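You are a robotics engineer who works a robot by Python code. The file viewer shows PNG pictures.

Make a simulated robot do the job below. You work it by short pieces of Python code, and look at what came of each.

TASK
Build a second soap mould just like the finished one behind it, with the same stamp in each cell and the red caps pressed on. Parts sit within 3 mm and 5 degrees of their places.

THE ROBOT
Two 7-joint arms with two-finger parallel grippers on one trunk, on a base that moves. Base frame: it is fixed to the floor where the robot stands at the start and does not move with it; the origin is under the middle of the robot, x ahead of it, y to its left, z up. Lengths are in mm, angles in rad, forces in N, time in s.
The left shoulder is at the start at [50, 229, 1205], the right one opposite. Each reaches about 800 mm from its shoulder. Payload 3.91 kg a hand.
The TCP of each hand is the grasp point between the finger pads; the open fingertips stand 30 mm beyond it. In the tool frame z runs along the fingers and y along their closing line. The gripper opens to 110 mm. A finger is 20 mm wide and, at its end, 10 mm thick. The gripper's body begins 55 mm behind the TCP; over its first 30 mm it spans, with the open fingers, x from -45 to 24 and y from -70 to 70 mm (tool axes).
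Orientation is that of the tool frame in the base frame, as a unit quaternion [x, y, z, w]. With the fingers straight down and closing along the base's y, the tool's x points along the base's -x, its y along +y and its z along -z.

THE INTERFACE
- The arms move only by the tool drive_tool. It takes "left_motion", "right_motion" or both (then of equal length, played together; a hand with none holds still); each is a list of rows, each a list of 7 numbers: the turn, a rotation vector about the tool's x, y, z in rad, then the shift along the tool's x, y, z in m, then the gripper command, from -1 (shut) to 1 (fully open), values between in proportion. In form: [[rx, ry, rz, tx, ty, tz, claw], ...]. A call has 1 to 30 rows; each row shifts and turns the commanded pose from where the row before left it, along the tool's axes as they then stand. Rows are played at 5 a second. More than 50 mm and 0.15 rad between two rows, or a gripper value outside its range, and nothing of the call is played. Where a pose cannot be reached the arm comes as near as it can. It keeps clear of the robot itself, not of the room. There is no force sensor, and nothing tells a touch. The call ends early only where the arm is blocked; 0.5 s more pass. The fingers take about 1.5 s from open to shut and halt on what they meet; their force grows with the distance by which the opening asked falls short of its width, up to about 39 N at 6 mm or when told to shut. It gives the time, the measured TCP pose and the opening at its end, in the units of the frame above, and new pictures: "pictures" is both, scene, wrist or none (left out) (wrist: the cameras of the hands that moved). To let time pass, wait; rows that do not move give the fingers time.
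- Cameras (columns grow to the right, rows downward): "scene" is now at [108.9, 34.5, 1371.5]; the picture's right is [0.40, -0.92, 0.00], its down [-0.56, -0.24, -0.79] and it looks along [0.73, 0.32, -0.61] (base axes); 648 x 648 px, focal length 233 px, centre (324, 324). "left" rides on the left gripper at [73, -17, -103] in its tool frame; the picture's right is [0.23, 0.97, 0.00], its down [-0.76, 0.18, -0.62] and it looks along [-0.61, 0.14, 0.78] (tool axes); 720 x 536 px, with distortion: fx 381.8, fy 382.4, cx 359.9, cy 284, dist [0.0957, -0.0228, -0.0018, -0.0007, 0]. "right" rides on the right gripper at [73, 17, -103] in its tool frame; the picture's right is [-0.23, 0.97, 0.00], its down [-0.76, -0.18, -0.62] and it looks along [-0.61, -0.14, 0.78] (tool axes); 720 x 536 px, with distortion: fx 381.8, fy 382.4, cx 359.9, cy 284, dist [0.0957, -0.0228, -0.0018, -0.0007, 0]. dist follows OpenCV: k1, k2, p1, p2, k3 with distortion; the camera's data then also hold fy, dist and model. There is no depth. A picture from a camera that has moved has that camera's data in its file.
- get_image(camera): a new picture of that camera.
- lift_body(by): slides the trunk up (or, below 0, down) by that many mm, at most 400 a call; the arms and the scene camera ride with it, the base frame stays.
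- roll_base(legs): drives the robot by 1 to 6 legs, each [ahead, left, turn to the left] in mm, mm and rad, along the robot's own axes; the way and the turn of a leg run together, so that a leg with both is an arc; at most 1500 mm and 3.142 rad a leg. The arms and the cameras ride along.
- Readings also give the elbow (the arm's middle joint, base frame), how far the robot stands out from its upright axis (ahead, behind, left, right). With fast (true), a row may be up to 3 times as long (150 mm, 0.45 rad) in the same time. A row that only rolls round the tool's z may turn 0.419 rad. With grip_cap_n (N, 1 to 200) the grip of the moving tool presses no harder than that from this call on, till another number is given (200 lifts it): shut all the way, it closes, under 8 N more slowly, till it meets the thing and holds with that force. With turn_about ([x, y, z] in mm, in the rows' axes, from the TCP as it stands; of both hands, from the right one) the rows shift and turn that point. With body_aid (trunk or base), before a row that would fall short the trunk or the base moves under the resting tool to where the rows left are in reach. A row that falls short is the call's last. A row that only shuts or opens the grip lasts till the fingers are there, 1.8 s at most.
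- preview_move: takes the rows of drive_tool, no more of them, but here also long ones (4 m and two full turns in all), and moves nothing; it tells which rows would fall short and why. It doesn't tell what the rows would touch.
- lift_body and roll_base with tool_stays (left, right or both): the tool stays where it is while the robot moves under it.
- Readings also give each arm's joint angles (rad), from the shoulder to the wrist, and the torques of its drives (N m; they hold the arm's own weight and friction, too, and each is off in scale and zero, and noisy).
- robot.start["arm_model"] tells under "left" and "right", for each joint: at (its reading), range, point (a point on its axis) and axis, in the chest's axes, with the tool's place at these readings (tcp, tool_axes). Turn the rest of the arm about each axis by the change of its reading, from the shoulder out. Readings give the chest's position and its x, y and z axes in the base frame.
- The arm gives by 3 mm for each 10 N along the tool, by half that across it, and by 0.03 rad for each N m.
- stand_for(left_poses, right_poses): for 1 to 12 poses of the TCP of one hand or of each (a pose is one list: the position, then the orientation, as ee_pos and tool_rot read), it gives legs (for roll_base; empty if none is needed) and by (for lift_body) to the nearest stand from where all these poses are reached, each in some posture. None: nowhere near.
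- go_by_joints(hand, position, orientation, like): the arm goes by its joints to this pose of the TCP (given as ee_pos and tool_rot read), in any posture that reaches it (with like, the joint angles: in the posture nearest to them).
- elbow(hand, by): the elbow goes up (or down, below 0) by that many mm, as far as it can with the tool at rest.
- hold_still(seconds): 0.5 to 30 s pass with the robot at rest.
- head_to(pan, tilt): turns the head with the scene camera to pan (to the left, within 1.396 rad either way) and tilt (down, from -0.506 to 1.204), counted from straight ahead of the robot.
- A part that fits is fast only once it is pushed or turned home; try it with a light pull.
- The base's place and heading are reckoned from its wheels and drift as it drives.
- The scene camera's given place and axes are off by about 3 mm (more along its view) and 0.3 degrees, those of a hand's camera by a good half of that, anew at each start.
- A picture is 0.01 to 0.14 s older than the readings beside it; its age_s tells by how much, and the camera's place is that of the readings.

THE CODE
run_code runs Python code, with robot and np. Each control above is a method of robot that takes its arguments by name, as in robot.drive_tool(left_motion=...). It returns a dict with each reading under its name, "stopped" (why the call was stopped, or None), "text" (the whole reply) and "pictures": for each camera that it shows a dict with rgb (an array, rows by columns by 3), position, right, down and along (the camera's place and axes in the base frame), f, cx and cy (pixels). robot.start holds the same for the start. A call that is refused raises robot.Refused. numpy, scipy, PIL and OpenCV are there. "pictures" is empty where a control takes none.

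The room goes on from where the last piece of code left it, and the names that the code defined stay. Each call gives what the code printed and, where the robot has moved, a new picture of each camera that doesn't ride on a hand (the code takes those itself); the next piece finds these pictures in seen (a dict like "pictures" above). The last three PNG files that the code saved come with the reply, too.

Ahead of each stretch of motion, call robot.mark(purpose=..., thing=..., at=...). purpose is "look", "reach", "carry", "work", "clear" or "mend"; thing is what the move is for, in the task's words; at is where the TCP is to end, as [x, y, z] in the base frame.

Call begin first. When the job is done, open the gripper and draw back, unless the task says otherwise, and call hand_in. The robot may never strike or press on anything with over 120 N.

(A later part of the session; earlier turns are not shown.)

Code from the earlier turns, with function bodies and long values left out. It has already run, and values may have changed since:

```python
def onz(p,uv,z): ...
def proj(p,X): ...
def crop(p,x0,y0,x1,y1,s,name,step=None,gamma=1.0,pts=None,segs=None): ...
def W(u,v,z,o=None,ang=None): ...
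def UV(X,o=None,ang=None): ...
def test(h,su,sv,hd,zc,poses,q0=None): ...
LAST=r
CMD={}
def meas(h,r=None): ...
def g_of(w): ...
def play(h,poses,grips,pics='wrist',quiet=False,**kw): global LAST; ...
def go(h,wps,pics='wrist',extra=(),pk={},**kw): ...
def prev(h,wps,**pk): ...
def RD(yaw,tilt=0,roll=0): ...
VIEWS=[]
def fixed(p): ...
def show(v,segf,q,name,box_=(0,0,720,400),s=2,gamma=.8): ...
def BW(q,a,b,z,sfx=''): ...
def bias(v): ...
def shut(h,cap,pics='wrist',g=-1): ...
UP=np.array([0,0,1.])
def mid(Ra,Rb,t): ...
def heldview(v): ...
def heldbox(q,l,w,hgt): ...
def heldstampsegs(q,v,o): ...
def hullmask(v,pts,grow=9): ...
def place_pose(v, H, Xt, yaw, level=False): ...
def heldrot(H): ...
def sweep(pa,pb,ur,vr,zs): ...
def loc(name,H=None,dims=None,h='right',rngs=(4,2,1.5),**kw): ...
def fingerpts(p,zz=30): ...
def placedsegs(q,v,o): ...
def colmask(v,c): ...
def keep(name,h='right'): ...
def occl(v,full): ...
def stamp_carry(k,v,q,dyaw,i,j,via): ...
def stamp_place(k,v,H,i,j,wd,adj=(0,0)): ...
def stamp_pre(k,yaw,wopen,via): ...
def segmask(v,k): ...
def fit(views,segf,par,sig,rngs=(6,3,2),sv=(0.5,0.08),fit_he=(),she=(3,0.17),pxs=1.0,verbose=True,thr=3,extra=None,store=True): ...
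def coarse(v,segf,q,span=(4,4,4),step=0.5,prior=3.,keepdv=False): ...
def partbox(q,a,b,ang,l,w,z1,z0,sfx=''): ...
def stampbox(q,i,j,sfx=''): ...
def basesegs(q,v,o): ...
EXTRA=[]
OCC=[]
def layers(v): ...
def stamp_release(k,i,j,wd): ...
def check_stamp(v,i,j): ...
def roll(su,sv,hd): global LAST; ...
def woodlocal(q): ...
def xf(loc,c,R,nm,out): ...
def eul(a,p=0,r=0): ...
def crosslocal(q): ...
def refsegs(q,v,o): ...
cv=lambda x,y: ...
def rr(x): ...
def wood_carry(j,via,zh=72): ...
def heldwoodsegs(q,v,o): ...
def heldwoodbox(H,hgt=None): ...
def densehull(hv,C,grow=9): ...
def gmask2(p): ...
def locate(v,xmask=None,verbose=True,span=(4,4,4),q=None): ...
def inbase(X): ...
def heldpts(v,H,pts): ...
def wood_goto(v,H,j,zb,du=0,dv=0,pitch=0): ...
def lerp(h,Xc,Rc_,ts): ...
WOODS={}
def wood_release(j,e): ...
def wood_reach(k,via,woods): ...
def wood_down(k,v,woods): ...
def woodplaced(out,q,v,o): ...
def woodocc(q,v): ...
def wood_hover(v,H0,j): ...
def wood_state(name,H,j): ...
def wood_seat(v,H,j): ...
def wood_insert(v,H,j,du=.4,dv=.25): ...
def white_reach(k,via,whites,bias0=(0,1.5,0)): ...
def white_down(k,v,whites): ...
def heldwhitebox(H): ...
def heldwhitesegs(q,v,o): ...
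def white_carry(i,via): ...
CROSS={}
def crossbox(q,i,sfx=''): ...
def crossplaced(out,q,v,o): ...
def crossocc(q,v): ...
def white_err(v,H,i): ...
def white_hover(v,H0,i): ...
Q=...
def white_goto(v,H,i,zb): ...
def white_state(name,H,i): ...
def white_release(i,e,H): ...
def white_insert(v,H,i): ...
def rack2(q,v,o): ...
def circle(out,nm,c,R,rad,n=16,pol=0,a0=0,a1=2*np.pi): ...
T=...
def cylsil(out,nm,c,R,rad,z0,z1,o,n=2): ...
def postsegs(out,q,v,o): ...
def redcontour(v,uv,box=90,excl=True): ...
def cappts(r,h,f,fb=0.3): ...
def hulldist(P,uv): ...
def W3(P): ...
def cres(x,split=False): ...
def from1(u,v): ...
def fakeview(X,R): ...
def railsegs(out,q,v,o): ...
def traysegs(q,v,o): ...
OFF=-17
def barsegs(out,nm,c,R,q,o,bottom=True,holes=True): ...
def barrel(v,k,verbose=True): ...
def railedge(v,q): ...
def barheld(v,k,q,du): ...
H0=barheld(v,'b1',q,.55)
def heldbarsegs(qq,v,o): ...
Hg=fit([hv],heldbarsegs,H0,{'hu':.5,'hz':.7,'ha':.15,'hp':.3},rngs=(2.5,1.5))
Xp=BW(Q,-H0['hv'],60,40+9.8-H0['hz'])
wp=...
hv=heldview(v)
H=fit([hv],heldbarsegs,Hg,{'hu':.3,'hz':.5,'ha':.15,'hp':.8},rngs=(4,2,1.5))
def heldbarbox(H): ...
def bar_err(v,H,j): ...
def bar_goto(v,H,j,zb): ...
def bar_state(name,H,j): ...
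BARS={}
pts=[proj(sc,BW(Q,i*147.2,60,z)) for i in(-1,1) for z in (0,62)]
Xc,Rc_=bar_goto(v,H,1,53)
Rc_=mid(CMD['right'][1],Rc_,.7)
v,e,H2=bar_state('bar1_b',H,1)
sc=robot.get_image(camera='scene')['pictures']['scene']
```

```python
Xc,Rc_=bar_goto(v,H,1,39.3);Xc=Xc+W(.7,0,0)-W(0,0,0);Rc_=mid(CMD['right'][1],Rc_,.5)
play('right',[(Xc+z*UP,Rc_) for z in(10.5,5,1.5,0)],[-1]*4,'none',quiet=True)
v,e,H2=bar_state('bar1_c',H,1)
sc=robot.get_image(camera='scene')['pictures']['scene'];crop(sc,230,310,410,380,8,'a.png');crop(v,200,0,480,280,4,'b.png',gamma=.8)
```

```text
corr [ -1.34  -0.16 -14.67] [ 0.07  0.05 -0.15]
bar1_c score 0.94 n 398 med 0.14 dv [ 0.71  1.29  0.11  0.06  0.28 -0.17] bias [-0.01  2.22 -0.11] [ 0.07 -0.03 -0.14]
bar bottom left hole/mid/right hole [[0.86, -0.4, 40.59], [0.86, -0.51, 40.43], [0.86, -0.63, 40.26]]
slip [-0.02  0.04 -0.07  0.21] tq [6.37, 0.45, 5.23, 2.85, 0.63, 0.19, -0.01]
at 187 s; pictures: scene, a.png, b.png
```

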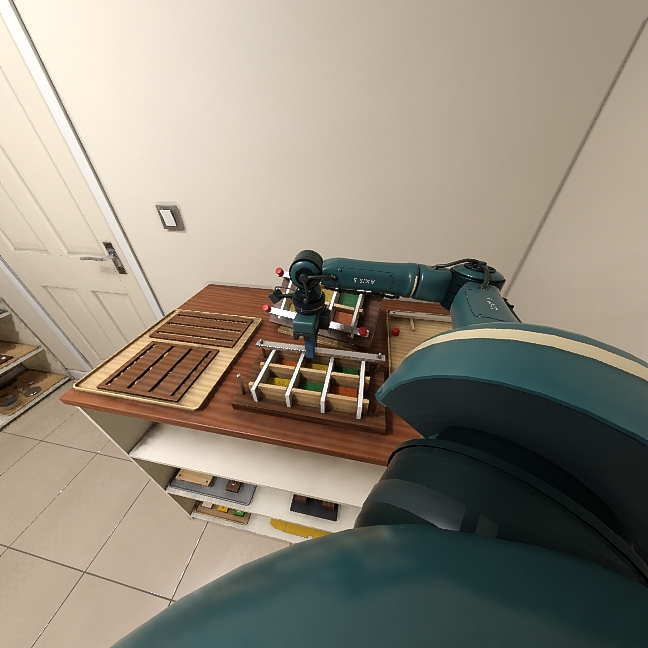

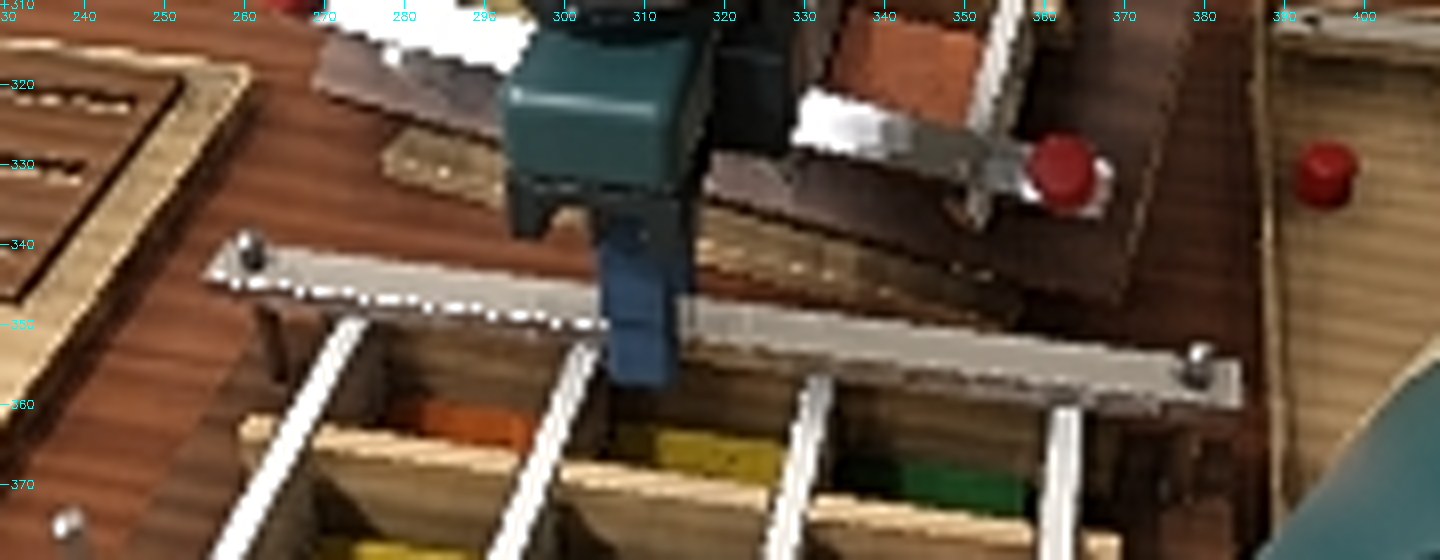

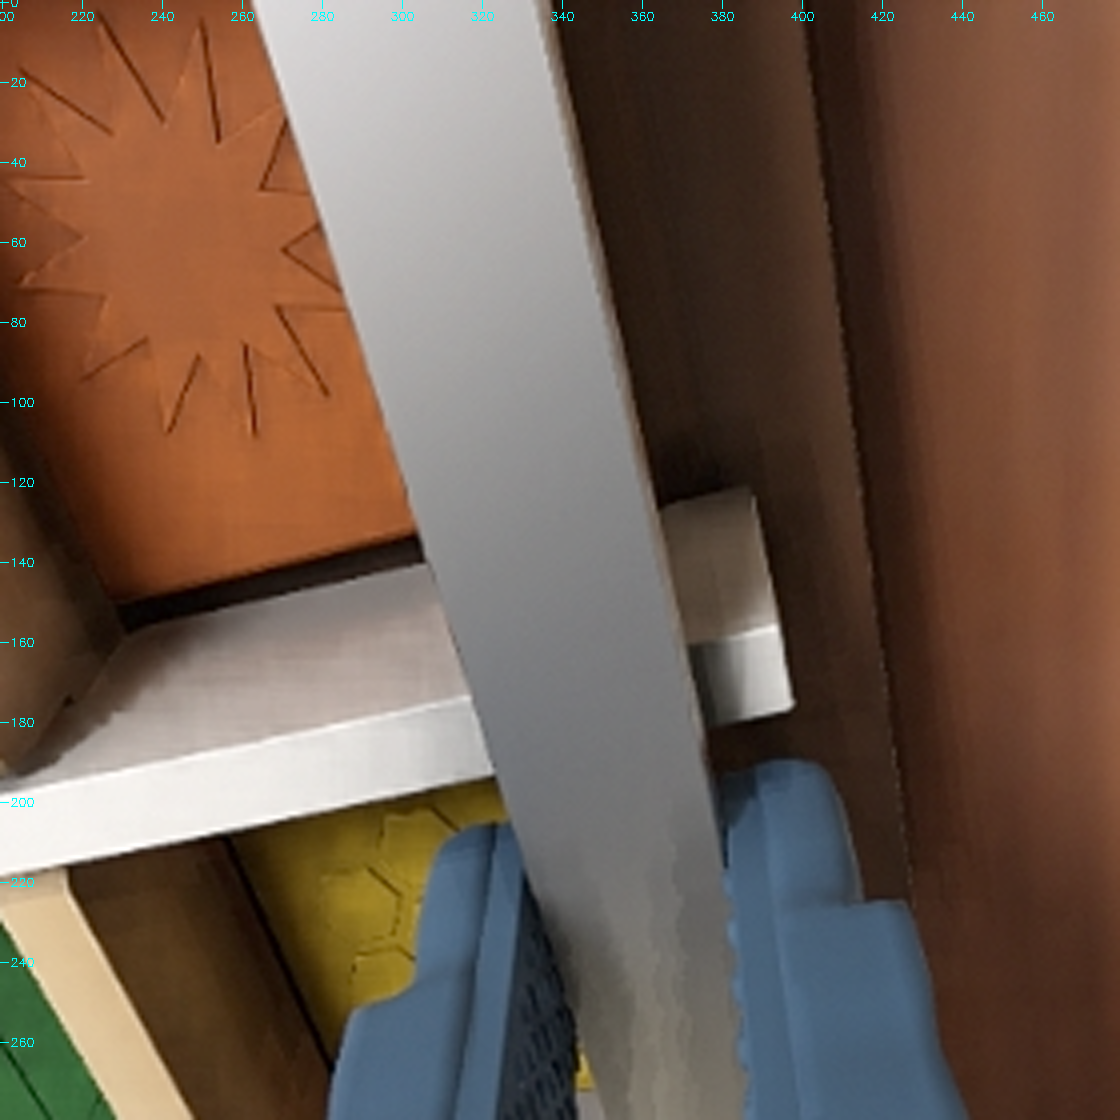

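```python
def barplaced(out,q,v,o):
    for j in v.get('bars_in',[]):
        c=UV(BW(q,q['R%du'%j],60*j+q['R%dv'%j],q['hR'],v['base']));barsegs(out,'R%d'%j,c,eul(q['ba'+v['base']]+q['R%da'%j]),T,o,holes=False)
def barocc(q,v): return [(4,partbox(q,q['R%du'%j],j*60+q['R%dv'%j],q['R%da'%j],321,18,q['hR'],q['hR']-10,v['base'])) for j in v.get('bars_in',[])]
if barplaced not in EXTRA: EXTRA.append(barplaced);OCC.append(barocc)
def bar_release(j,e):
    Q.update({'R%du'%j:.5,'R%dv'%j:e[1,1],'R%da'%j:np.degrees((e[2,1]-e[0,1])/294)});Q.setdefault('hR',50.1);BARS[j]=True
    X0,Ra=CMD['right'];robot.mark(purpose='clear',thing='metal bar',at=(X0+50*UP).tolist())
    play('right',[(X0+1.0*UP,Ra)]*2,[g_of(30)]*2,'none',quiet=True)
    v=keep('bar%d_rel'%j);v['woods_in']=list(WOODS);v['cross_in']=list(CROSS);v['bars_in']=list(BARS);locate(v)
    q=fit([v],basesegs,Q,{'R%dv'%j:.5,'R%da'%j:.2,'hR':1},rngs=(3,1.5));Q.update({k:q[k] for k in('R%dv'%j,'R%da'%j)});show(v,basesegs,Q,'b.png');return v
vr=bar_release(1,e)
VV={x['name']:x for x in VIEWS}
fa,fb=fixed(VV['b1_at']),fixed(VV['b1_look'])
for z in(923.4,930,935): print(z,UV(onz(fa,[[596,130]],z)),UV(onz(fa,[[605,130]],z)),UV(onz(fb,[[499,130]],z)),UV(onz(fb,[[507,130]],z)))
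crop(VV['b1_at'],440,40,680,240,5,'a.png',gamma=.8)
```

```text
bar1_rel score 0.91 n 550 med 0.17 dv [ 0.38  1.48 -1.75  0.1   0.26 -0.11] bias [-0.94  0.57 -1.29] [ 0.14 -0.03 -0.05]
R1v=-0.65±0.11 R1a=-0.15±0.07 hR=49.47±0.39
   bar1_rel 555 med 0.15 dv [ 0.4   1.41 -1.8   0.13  0.29 -0.15]
923.4 [320.92 386.13 923.4 ] [321.74 389.11 923.4 ] [272.81 382.3  923.4 ] [274.16 387.41 923.4 ]
930 [317.97 382.83 930.  ] [318.75 385.68 930.  ] [270.27 380.53 930.  ] [271.59 385.51 930.  ]
935 [315.74 380.34 935.  ] [316.49 383.08 935.  ] [268.35 379.18 935.  ] [269.64 384.07 935.  ]
at 188 s; pictures: scene, b.png, a.png
```

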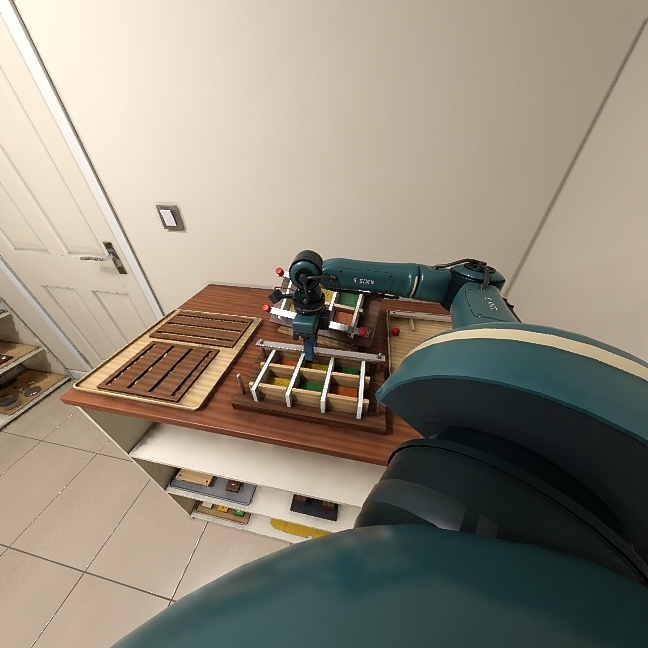

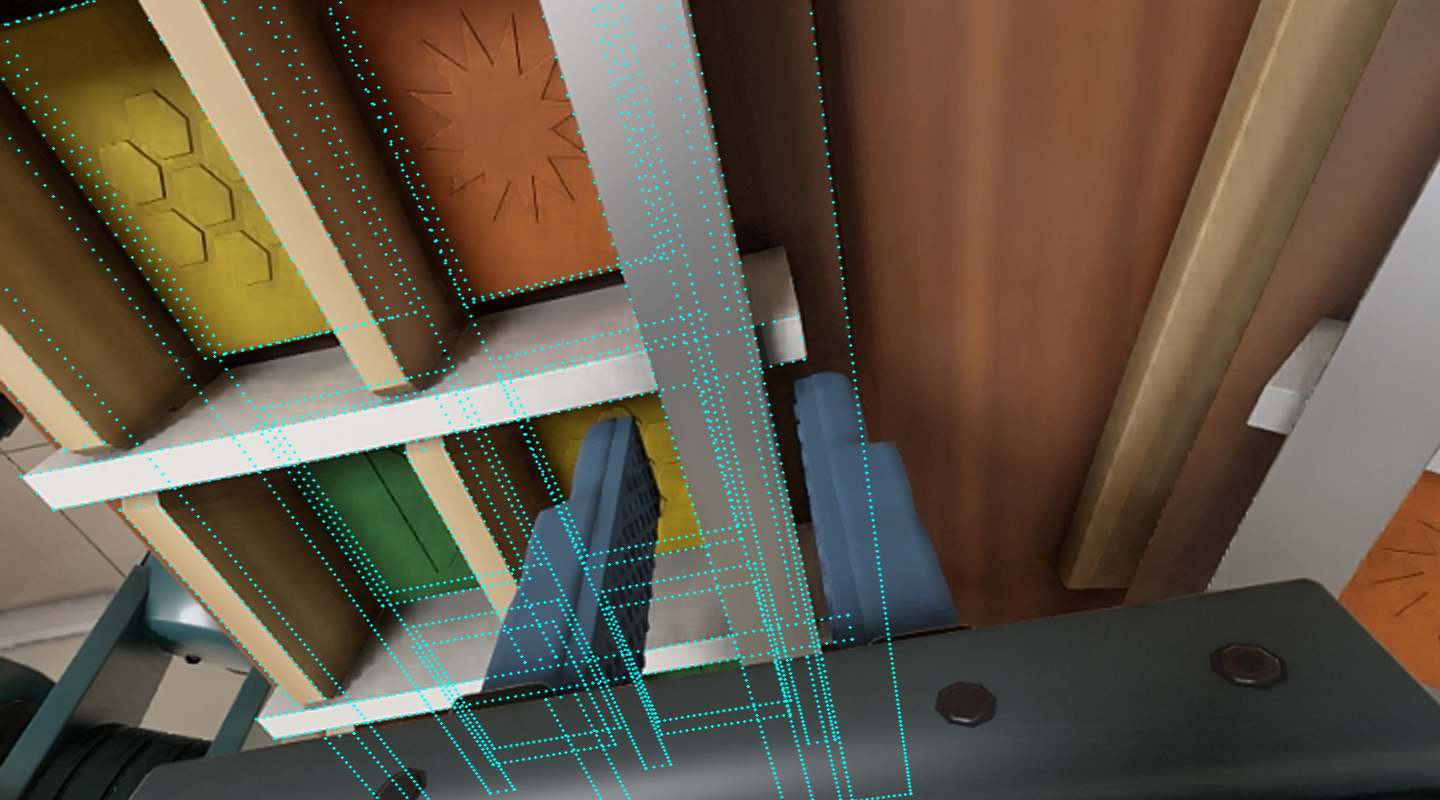

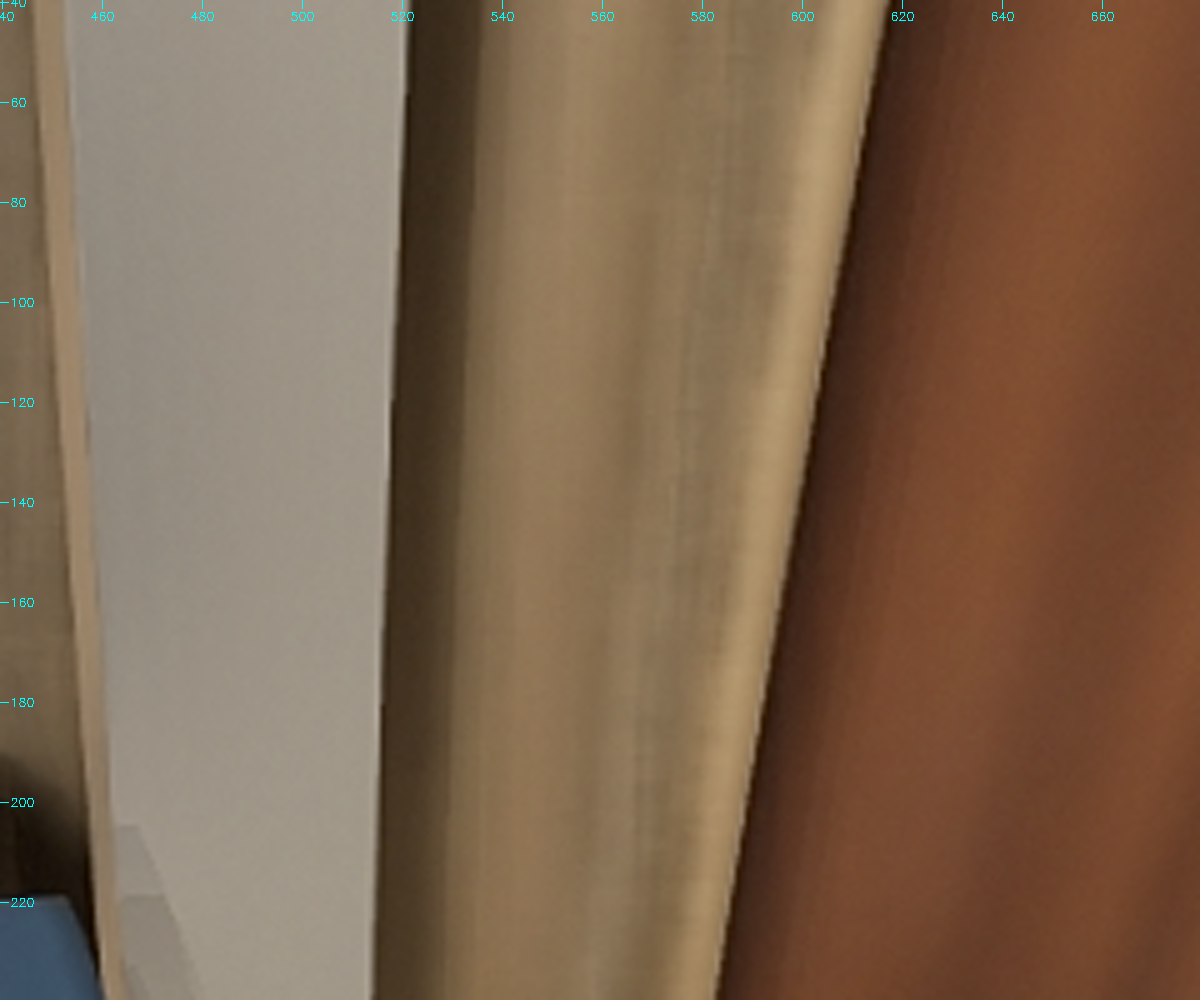

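```python
X0,Ra=CMD['right'];Rg=RD(-90+T['b2a']);Xg=W(T['b2u']+OFF,T['b2v'],963.5)
robot.mark(purpose='reach',thing='metal bar',at=Xg.tolist())
wp=[(X0+55*UP,Ra,None),(W(195,72,1072),Rg,g_of(32)),(W(305,185,1060),Rg,None),(Xg+62*UP-(W(0,15,0)-W(0,0,0)),Rg,None),(Xg+28*UP,Rg,None,20)]
go('right',wp,pics='none',pk=dict(blend=35,endv=8,startv=10))
v=keep('b2_pre');v['bars']=['b2']
def railsegs(out,q,v,o):
    R=eul(q['La']);z=q['Rz']-q['RT'];c=np.array([q['Llu'],q['Lv'],z]);w=q['Lw']/2+.25
    xf({'r%d'%j:(np.array([w,a,-.6]),np.array([w,b,-.6])) for j,(a,b) in enumerate([(1,18),(18,36),(36,54)])},c,R,'Ll',out)
rel=barrel(v,'b2');show(v,traysegs,T,'a.png')
```

```text
t=191.9 rows=17 uvz [332.63 346.15 989.9 ] err uvz [ 0.95  1.76 -1.6 ] rot err deg [-0.16 -0.01  0.05] w 31.4 q [ 1.15  1.51 -1.21  0.56 -1.53  1.52 -1.49] elbow [ 335.   48. 1195.] chest z 1203.3

   b2_pre 192 med 0.14 dv [-0.23  0.4   0.1  -0.03 -0.   -0.29]
TCP rel [-16.1    1.58  47.27] [-0.15  0.02 -0.31]
at 192 s; pictures: scene, a.png
```

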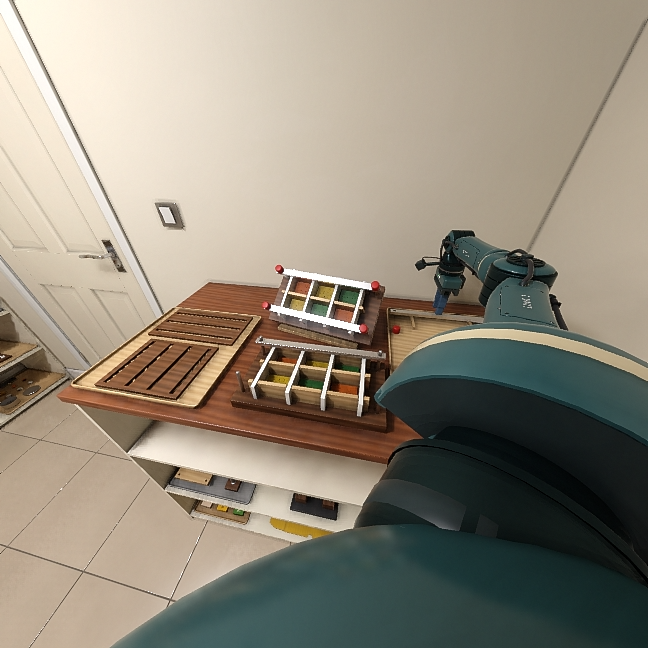

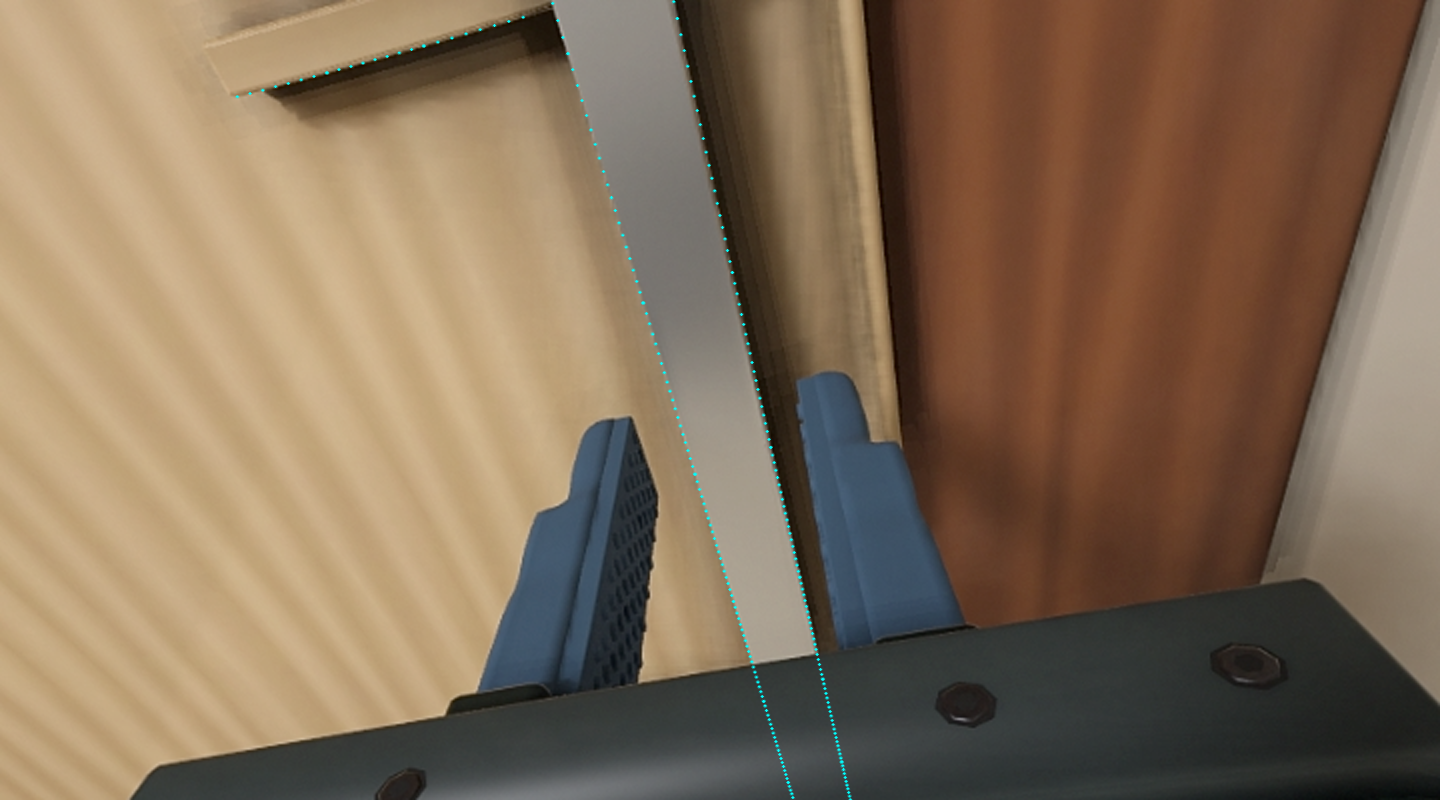

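```python
dX,dR=bias(v);Xg=W(T['b2u']-15.5,T['b2v']+.1,963.3)-dX;Rg=dR.inv()*RD(-90+T['b2a'])
go('right',[(Xg+14*UP,Rg,None,14),(Xg,Rg,None,10)],pics='none',pk=dict(blend=5,endv=5,startv=8),quiet=True)
v=keep('b2_at');v['bars']=['b2'];rel=barrel(v,'b2');assert abs(rel[1])<2.5
r=shut('right',200,'none')
v=keep('b2_grip');v['bars']=['b2'];v['sv']=(1.5,.15);coarse(v,traysegs,T)
q=fit([v],traysegs,T,{'b2v':.7,'b2a':.3},rngs=(2.5,1.5));show(v,traysegs,q,'a.png',(80,0,380,140),5)
H0=barheld(v,'b2',q,0);print(H0)
hv=heldview(v);Hg=fit([hv],heldbarsegs,H0,{'hu':.5,'hz':.7,'ha':.15,'hp':.3},rngs=(2.5,1.5))
Rp=RD(Q['ba']-90);Xp=BW(Q,-H0['hv']-.2,-60,40+9.8-H0['hz']);BI=W(-1.3,1.5,-2.5)-W(0,0,0)
X0,Ra=CMD['right'];print(UV(Xp))
wp=[(X0+14*UP,Ra,None,12),(X0+68*UP-(W(0,8,0)-W(0,0,0)),Ra,None,35),(W(322,170,1076),Rp,None),(W(255,65,1074),Rp,None),(W(110,-5,1072),Rp,None),(Xp-BI+54*UP+W(28,14,0)-W(0,0,0),Rp,None),(Xp-BI+31*UP,Rp,None,16)]
prev('right',wp,blend=35)
test('right',139,-462,59.4,1207.8,[('w%d'%i,*UV(w[0]),-90) for i,w in enumerate(wp)],np.array(LAST['right_joint angles']))
```

```text
b2_at 200 med 0.13 dv [-0.6   0.11 -1.03 -0.03  0.   -0.23]
TCP rel [-16.35  -1.06  20.67] [-0.05 -0.11  0.12]
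t=193.5 rows=1 uvz [332.73 344.21 964.3 ] err uvz [ 0.45  1.3  -0.02] rot err deg [-0.07 -0.05  0.06] w 17.5 q [ 1.05  1.52 -1.26  0.58 -1.41  1.43 -1.49] elbow [ 337.   44. 1194.] chest z 1203.3
b2v=344.31±0.63 b2a=0.01±0.12
   b2_grip 145 med 0.15 dv [ 0.28  0.51 -1.1  -0.02 -0.   -0.11]
{'hu': np.float64(0.06808689570204163), 'hv': np.float64(16.391520267280363), 'hz': np.float64(-20.50924376555079), 'ha': np.float64(-0.0019083292407392584), 'hp': np.float64(-0.0434400917776937), 'hr': np.float64(-0.11323141062212347)}
hu=0.05±0.10 hz=-20.45±0.43 ha=0.01±0.08 hp=-0.08±0.27
   held 103 med 0.19 dv [ 0. -0. -0. -0. -0. -0.]
[ -19.49  -60.26 1012.71]
20 every row is in reach
w0       yaw  -90 err   0.0 mg 0.54 [ 1.1   1.52 -1.25  0.58 -1.46  1.47 -1.48] elbow uvz [ 340.   44. 1197.]
w1       yaw  -90 err   0.0 mg 0.40 [ 1.16  1.59 -1.11  0.7  -1.61  1.61 -1.42] elbow uvz [ 357.   36. 1211.]
w2       yaw  -90 err   0.0 mg 0.34 [ 0.99  2.23 -1.21  1.72 -1.25  1.4  -1.  ] elbow uvz [ 465.  -91. 1310.]
w3       yaw  -90 err   0.0 mg 0.26 [ 1.2   2.31 -1.21  2.2  -1.33  1.48 -0.61] elbow uvz [ 489. -122. 1286.]
w4       yaw  -90 err   0.0 mg 0.12 [ 0.62  1.99 -0.58  2.39 -1.27  1.38  0.01] elbow uvz [ 406.  -20. 1313.]
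w5       yaw  -90 err   0.0 mg 0.21 [ 1.71  1.34 -1.52  2.31 -1.42  1.69  0.44] elbow uvz [ 287.   62. 1221.]
w6       yaw  -90 err   0.0 mg 0.24 [ 1.82  1.22 -1.73  2.28 -1.46  1.57  0.51] elbow uvz [ 253.   67. 1235.]
at 194 s; pictures: scene, a.png
```

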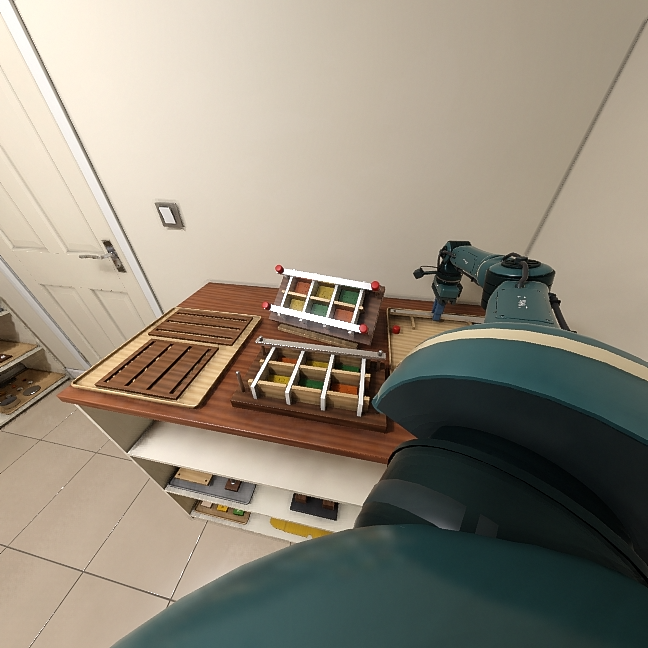

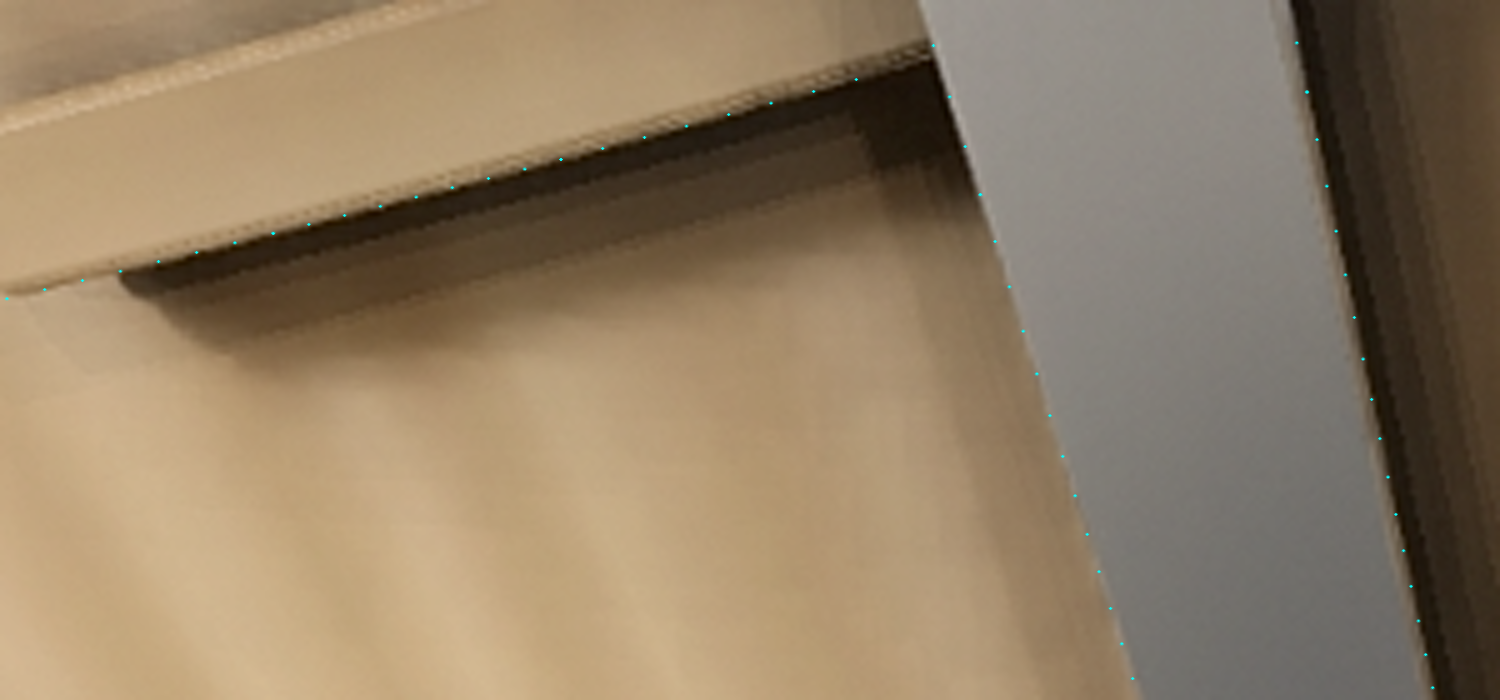

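```python
robot.mark(purpose='carry',thing='metal bar',at=Xp.tolist())
go('right',wp,pics='none',pk=dict(blend=35,endv=5,startv=6))
v=keep('bar2_hov');v['woods_in']=list(WOODS);v['cross_in']=list(CROSS);v['posts']=[];v['bars_in']=list(BARS)
hv=heldview(v);H=fit([hv],heldbarsegs,Hg,{'hu':.3,'hz':.5,'ha':.15,'hp':.8},rngs=(4,2,1.5));H['hv']=H0['hv'];H['hr']=0
locate(v,densehull(hv,heldbarbox(H)),span=(5,5,3));show(v,basesegs,Q,'b.png')
e=bar_err(v,H,-1)
```

```text
t=197.9 rows=20 uvz [ -18.33  -61.98 1041.9 ] err uvz [-0.15 -0.22 -4.31] rot err deg [ 0.01 -0.16  0.08] w 17.4 q [ 1.19  1.19 -1.04  2.29 -1.57  1.79  0.53] elbow [ 248.   67. 1168.] chest z 1206.7
hu=0.09±0.09 hz=-20.32±0.40 ha=-0.05±0.09 hp=0.05±0.42
   held 103 med 0.06 dv [-0.  0. -0. -0.  0.  0.]
bar2_hov score 0.86 n 535 med 0.28 dv [ 1.17  0.94  0.89  0.16 -0.04  0.08] bias [-0.8   1.49 -3.59] [ 0.18 -0.22  0.12]
bar bottom left hole/mid/right hole [[0.23, -0.1, 70.28], [0.23, 0.06, 70.05], [0.23, 0.23, 69.82]]
at 198 s; pictures: scene, b.png
```

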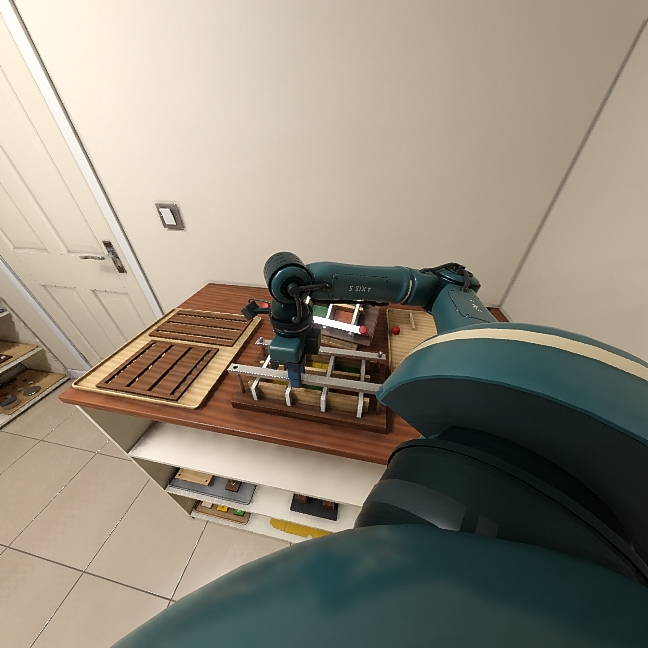

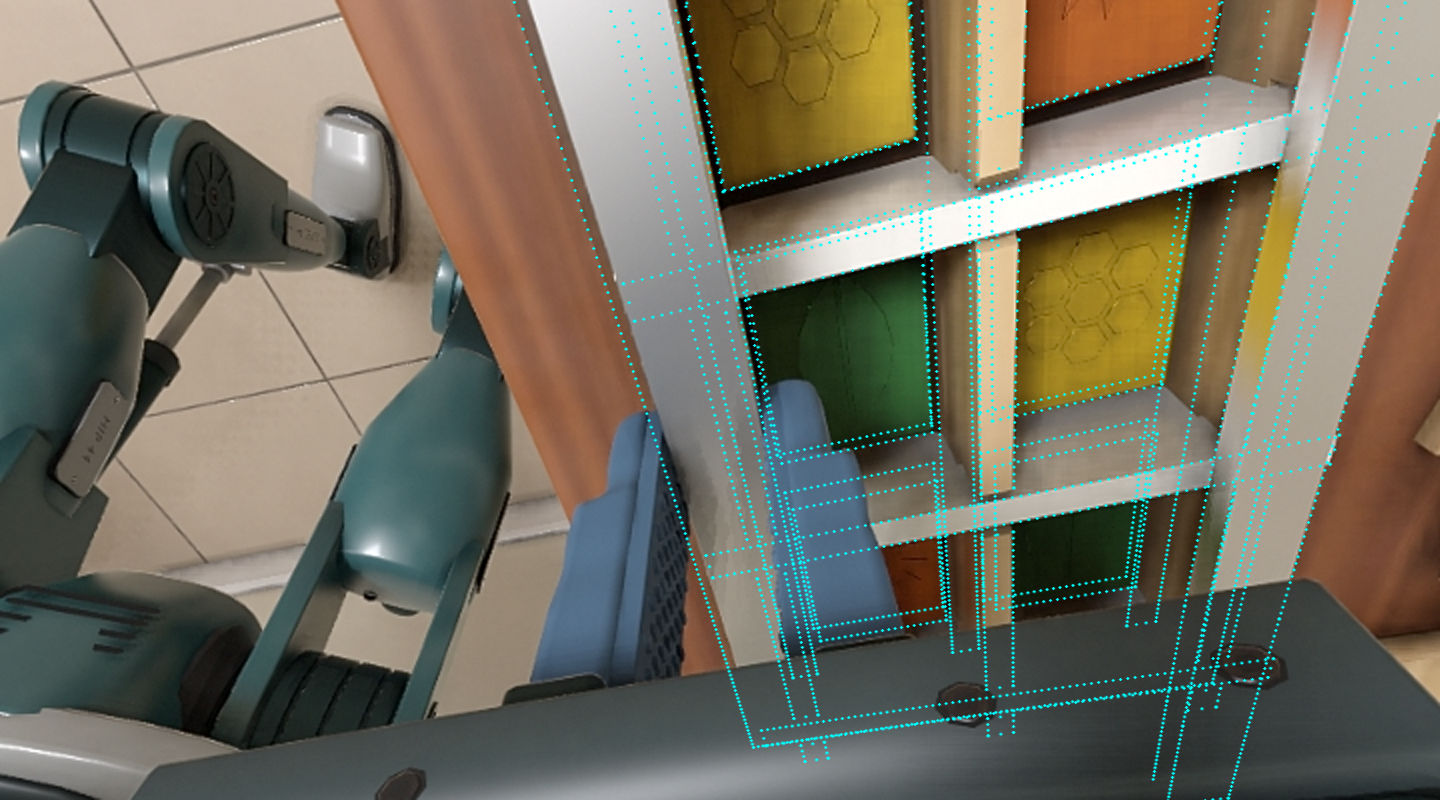

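```python
Xc,Rc_=bar_goto(v,H,-1,53);Rc_=mid(CMD['right'][1],Rc_,.5)
play('right',[(Xc+z*UP,Rc_) for z in(13,9.5,6.5,3,0)],[-1]*5,'none',quiet=True)
v,e,H2=bar_state('bar2_b',H,-1)
sc=robot.get_image(camera='scene')['pictures']['scene'];crop(sc,215,340,395,430,8,'a.png')
```

```text
corr [ -0.08   0.08 -17.08] [-0.13  0.23 -0.06]
bar2_b score 0.78 n 522 med 0.30 dv [ 1.06  1.9  -1.13  0.12  0.12  0.07] bias [-0.66  1.07 -1.19] [ 0.06 -0.28  0.12]
bar bottom left hole/mid/right hole [[0.38, -0.41, 55.23], [0.38, -0.32, 55.42], [0.38, -0.24, 55.62]]
slip [ 0.01  0.05 -0.02  0.03] tq [7.23, -0.65, 5.32, 1.19, -0.17, -0.06, -0.02]
at 199 s; pictures: scene, a.png
```

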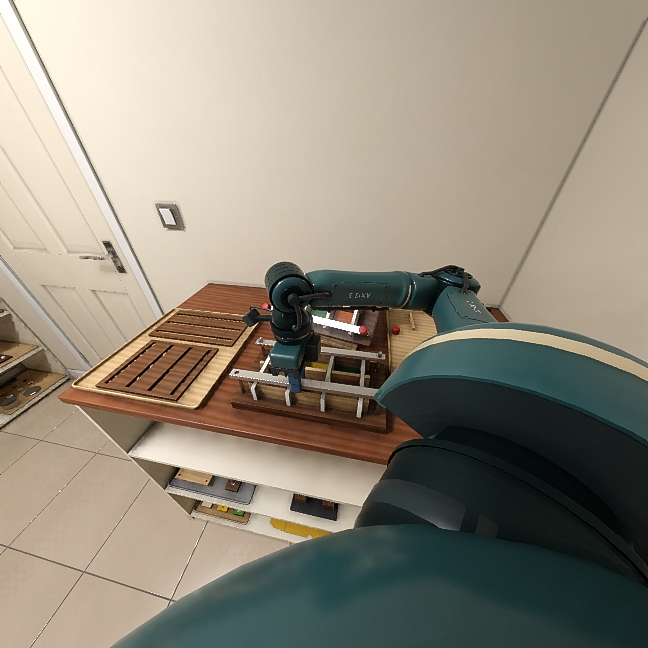

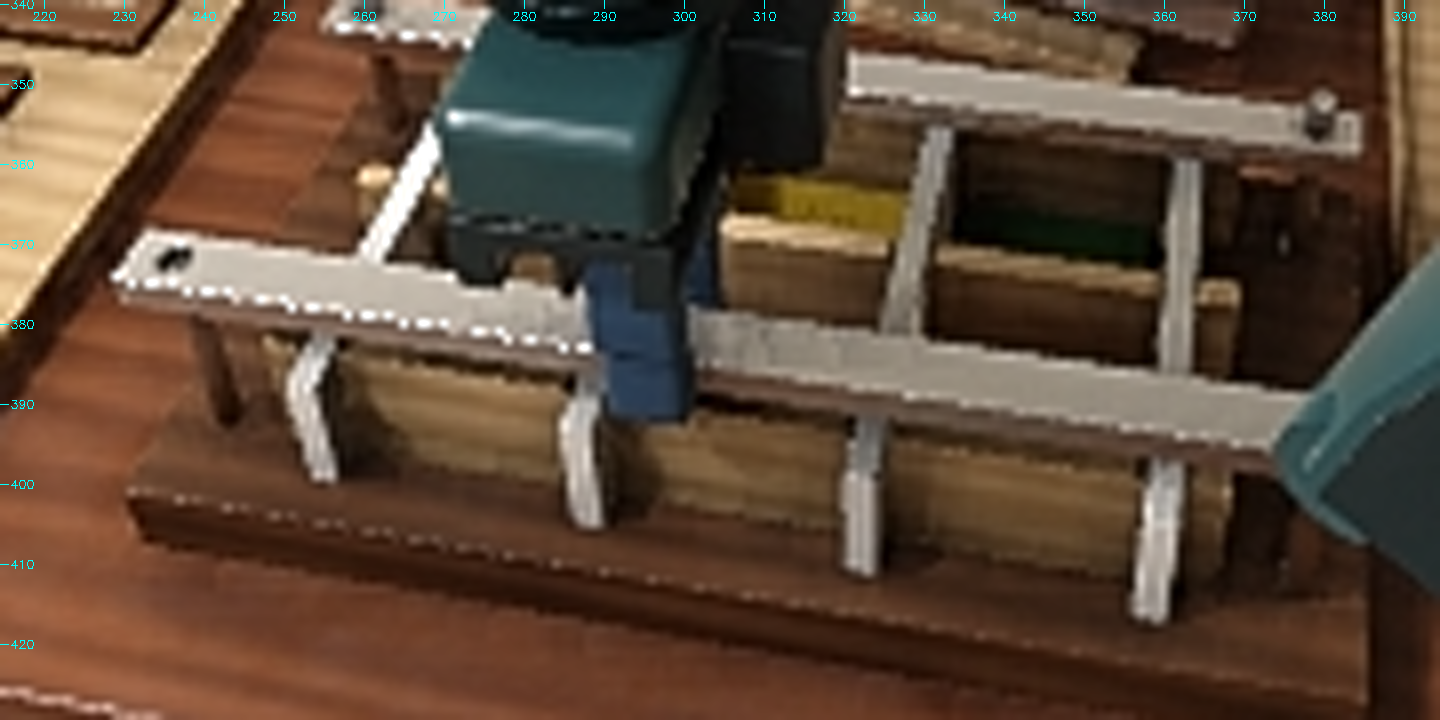

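```python
Xc,Rc_=bar_goto(v,H,-1,39.2);Rc_=mid(CMD['right'][1],Rc_,.5)
play('right',[(Xc+z*UP,Rc_) for z in(11.5,5.5,1.5,0)],[-1]*4,'none',quiet=True)
v,e,H2=bar_state('bar2_c',H,-1)
sc=robot.get_image(camera='scene')['pictures']['scene'];crop(sc,215,340,395,430,8,'a.png');crop(v,200,0,480,280,4,'b.png',gamma=.8)
```

```text
corr [ -0.14   0.42 -16.2 ] [ 0.05  0.18 -0.03]
bar2_c score 0.76 n 445 med 0.27 dv [ 1.48  1.51 -1.22  0.09  0.08  0.01] bias [-0.58  0.6  -0.12] [ 0.23 -0.28  0.07]
bar bottom left hole/mid/right hole [[0.22, -0.33, 40.56], [0.21, -0.42, 40.24], [0.21, -0.52, 39.91]]
slip [ 0.04  0.07 -0.03  0.09] tq [6.13, 0.84, 3.74, 1.33, 0.06, 0.08, -0.02]
at 200 s; pictures: scene, a.png, b.png
```

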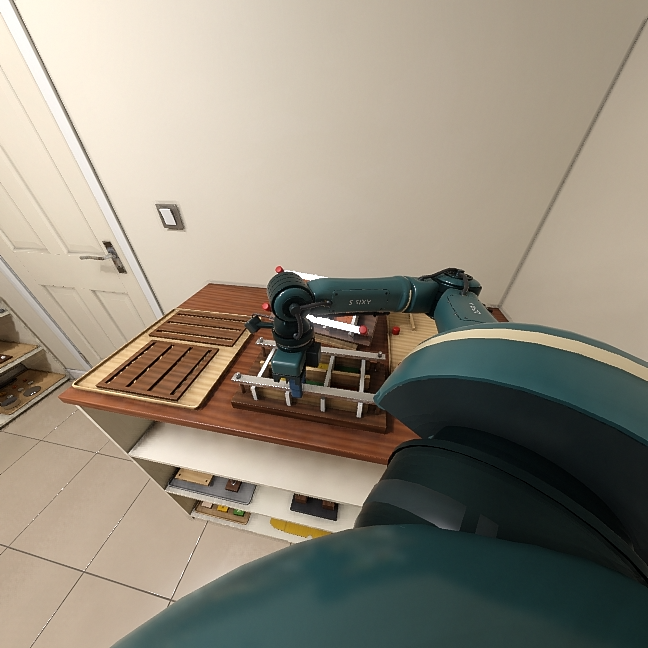

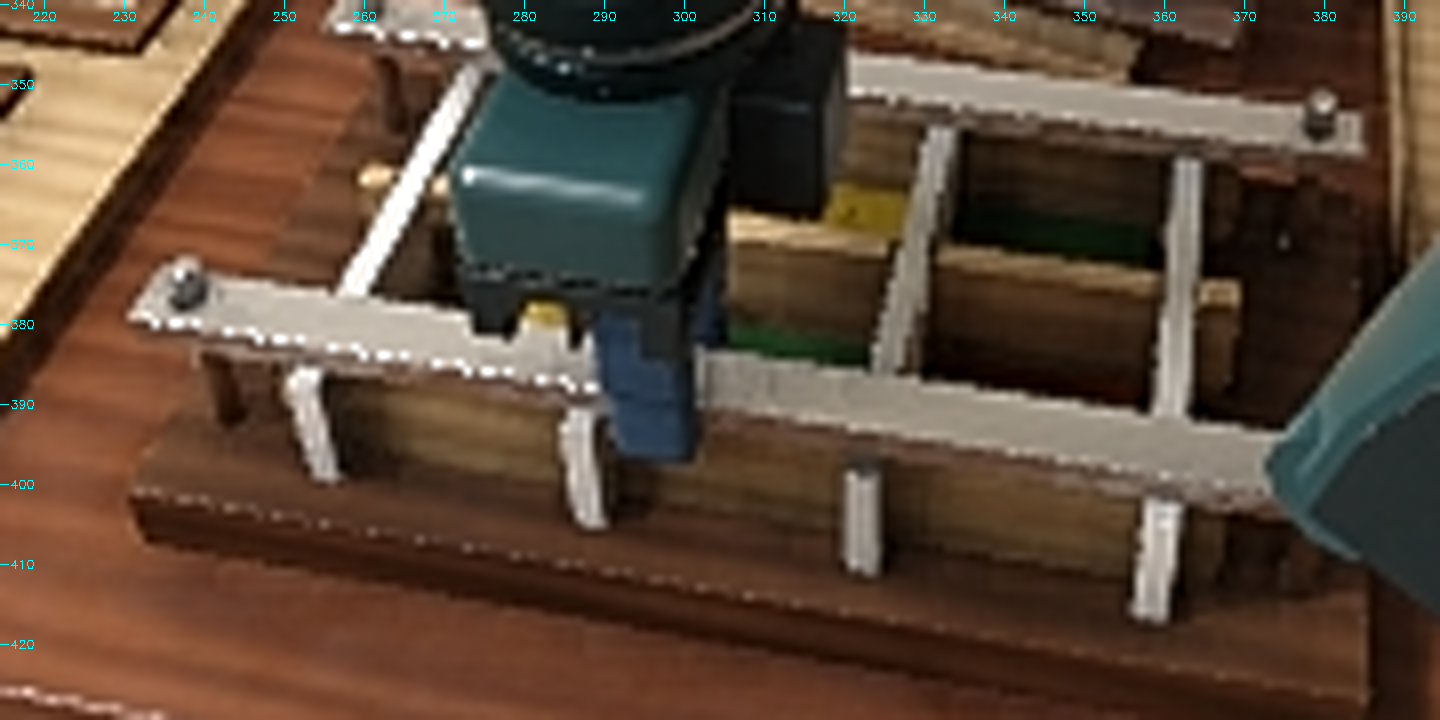

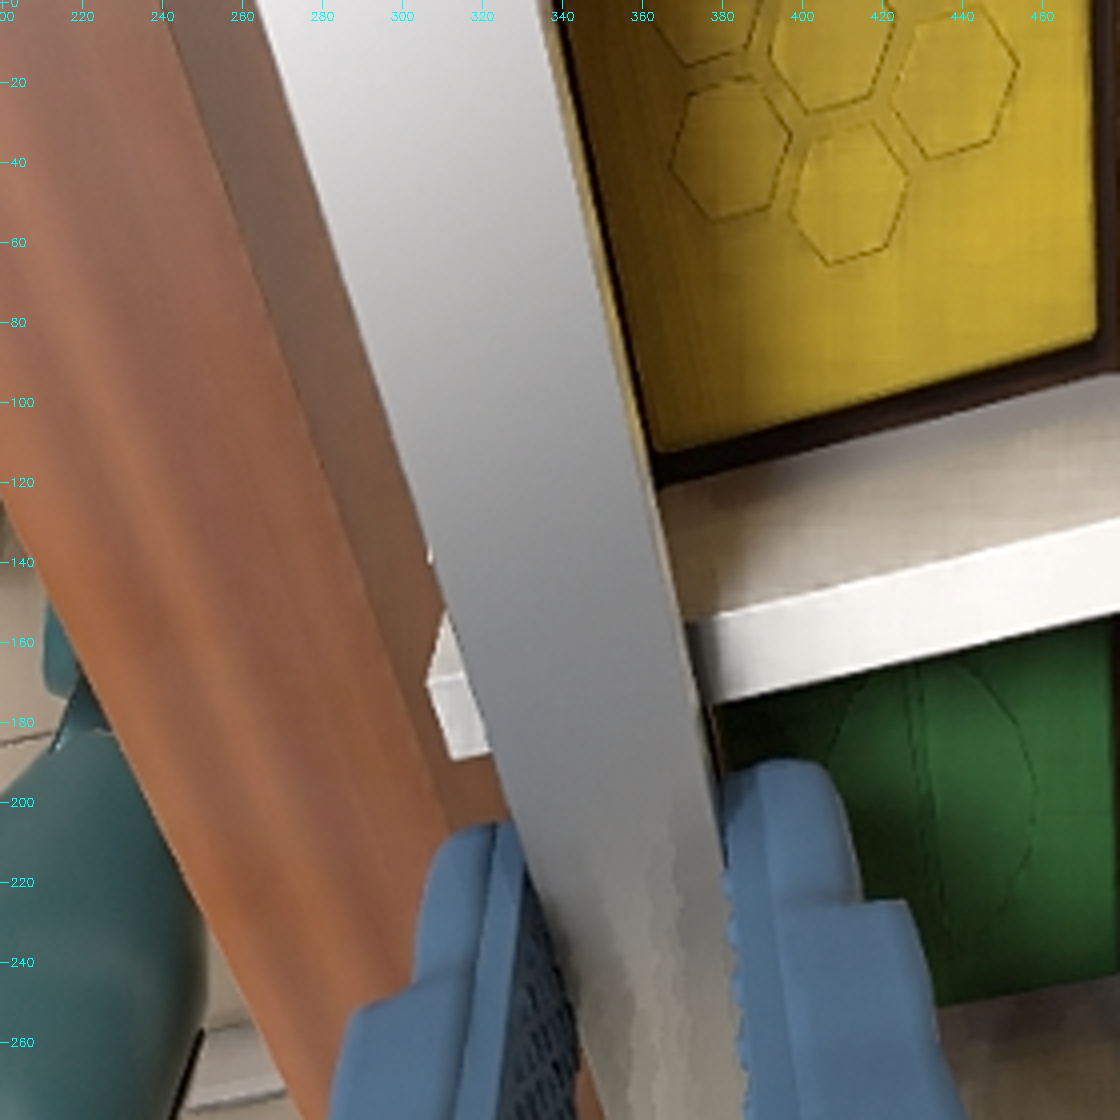

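```python
vr=bar_release(-1,e)
sc=robot.get_image(camera='scene')['pictures']['scene'];X,R=meas('right')
pts=[proj(sc,X+R.apply(p)) for p in ([73,17,-103],[100,17,-103],[100,17,-130],[24,-70,-55],[-45,-70,-55],[0,0,-190])]
crop(sc,230,255,410,400,7,'a.png',pts=pts,gamma=.6)
crop(VV['b1_look'],0,0,380,400,3,'c.png',gamma=.7)
```

```text
bar-1_rel score 0.8 n 568 med 0.17 dv [ 0.84  1.53 -1.07  0.17  0.08  0.02] bias [-0.61  0.48 -2.33] [ 0.24 -0.22  0.05]
R-1v=-0.45±0.08 R-1a=0.06±0.07 hR=50.57±0.15
   bar-1_rel 567 med 0.16 dv [ 0.7   1.57 -0.79  0.21 -0.04  0.11]
at 201 s; pictures: scene, b.png, a.png, c.png
```

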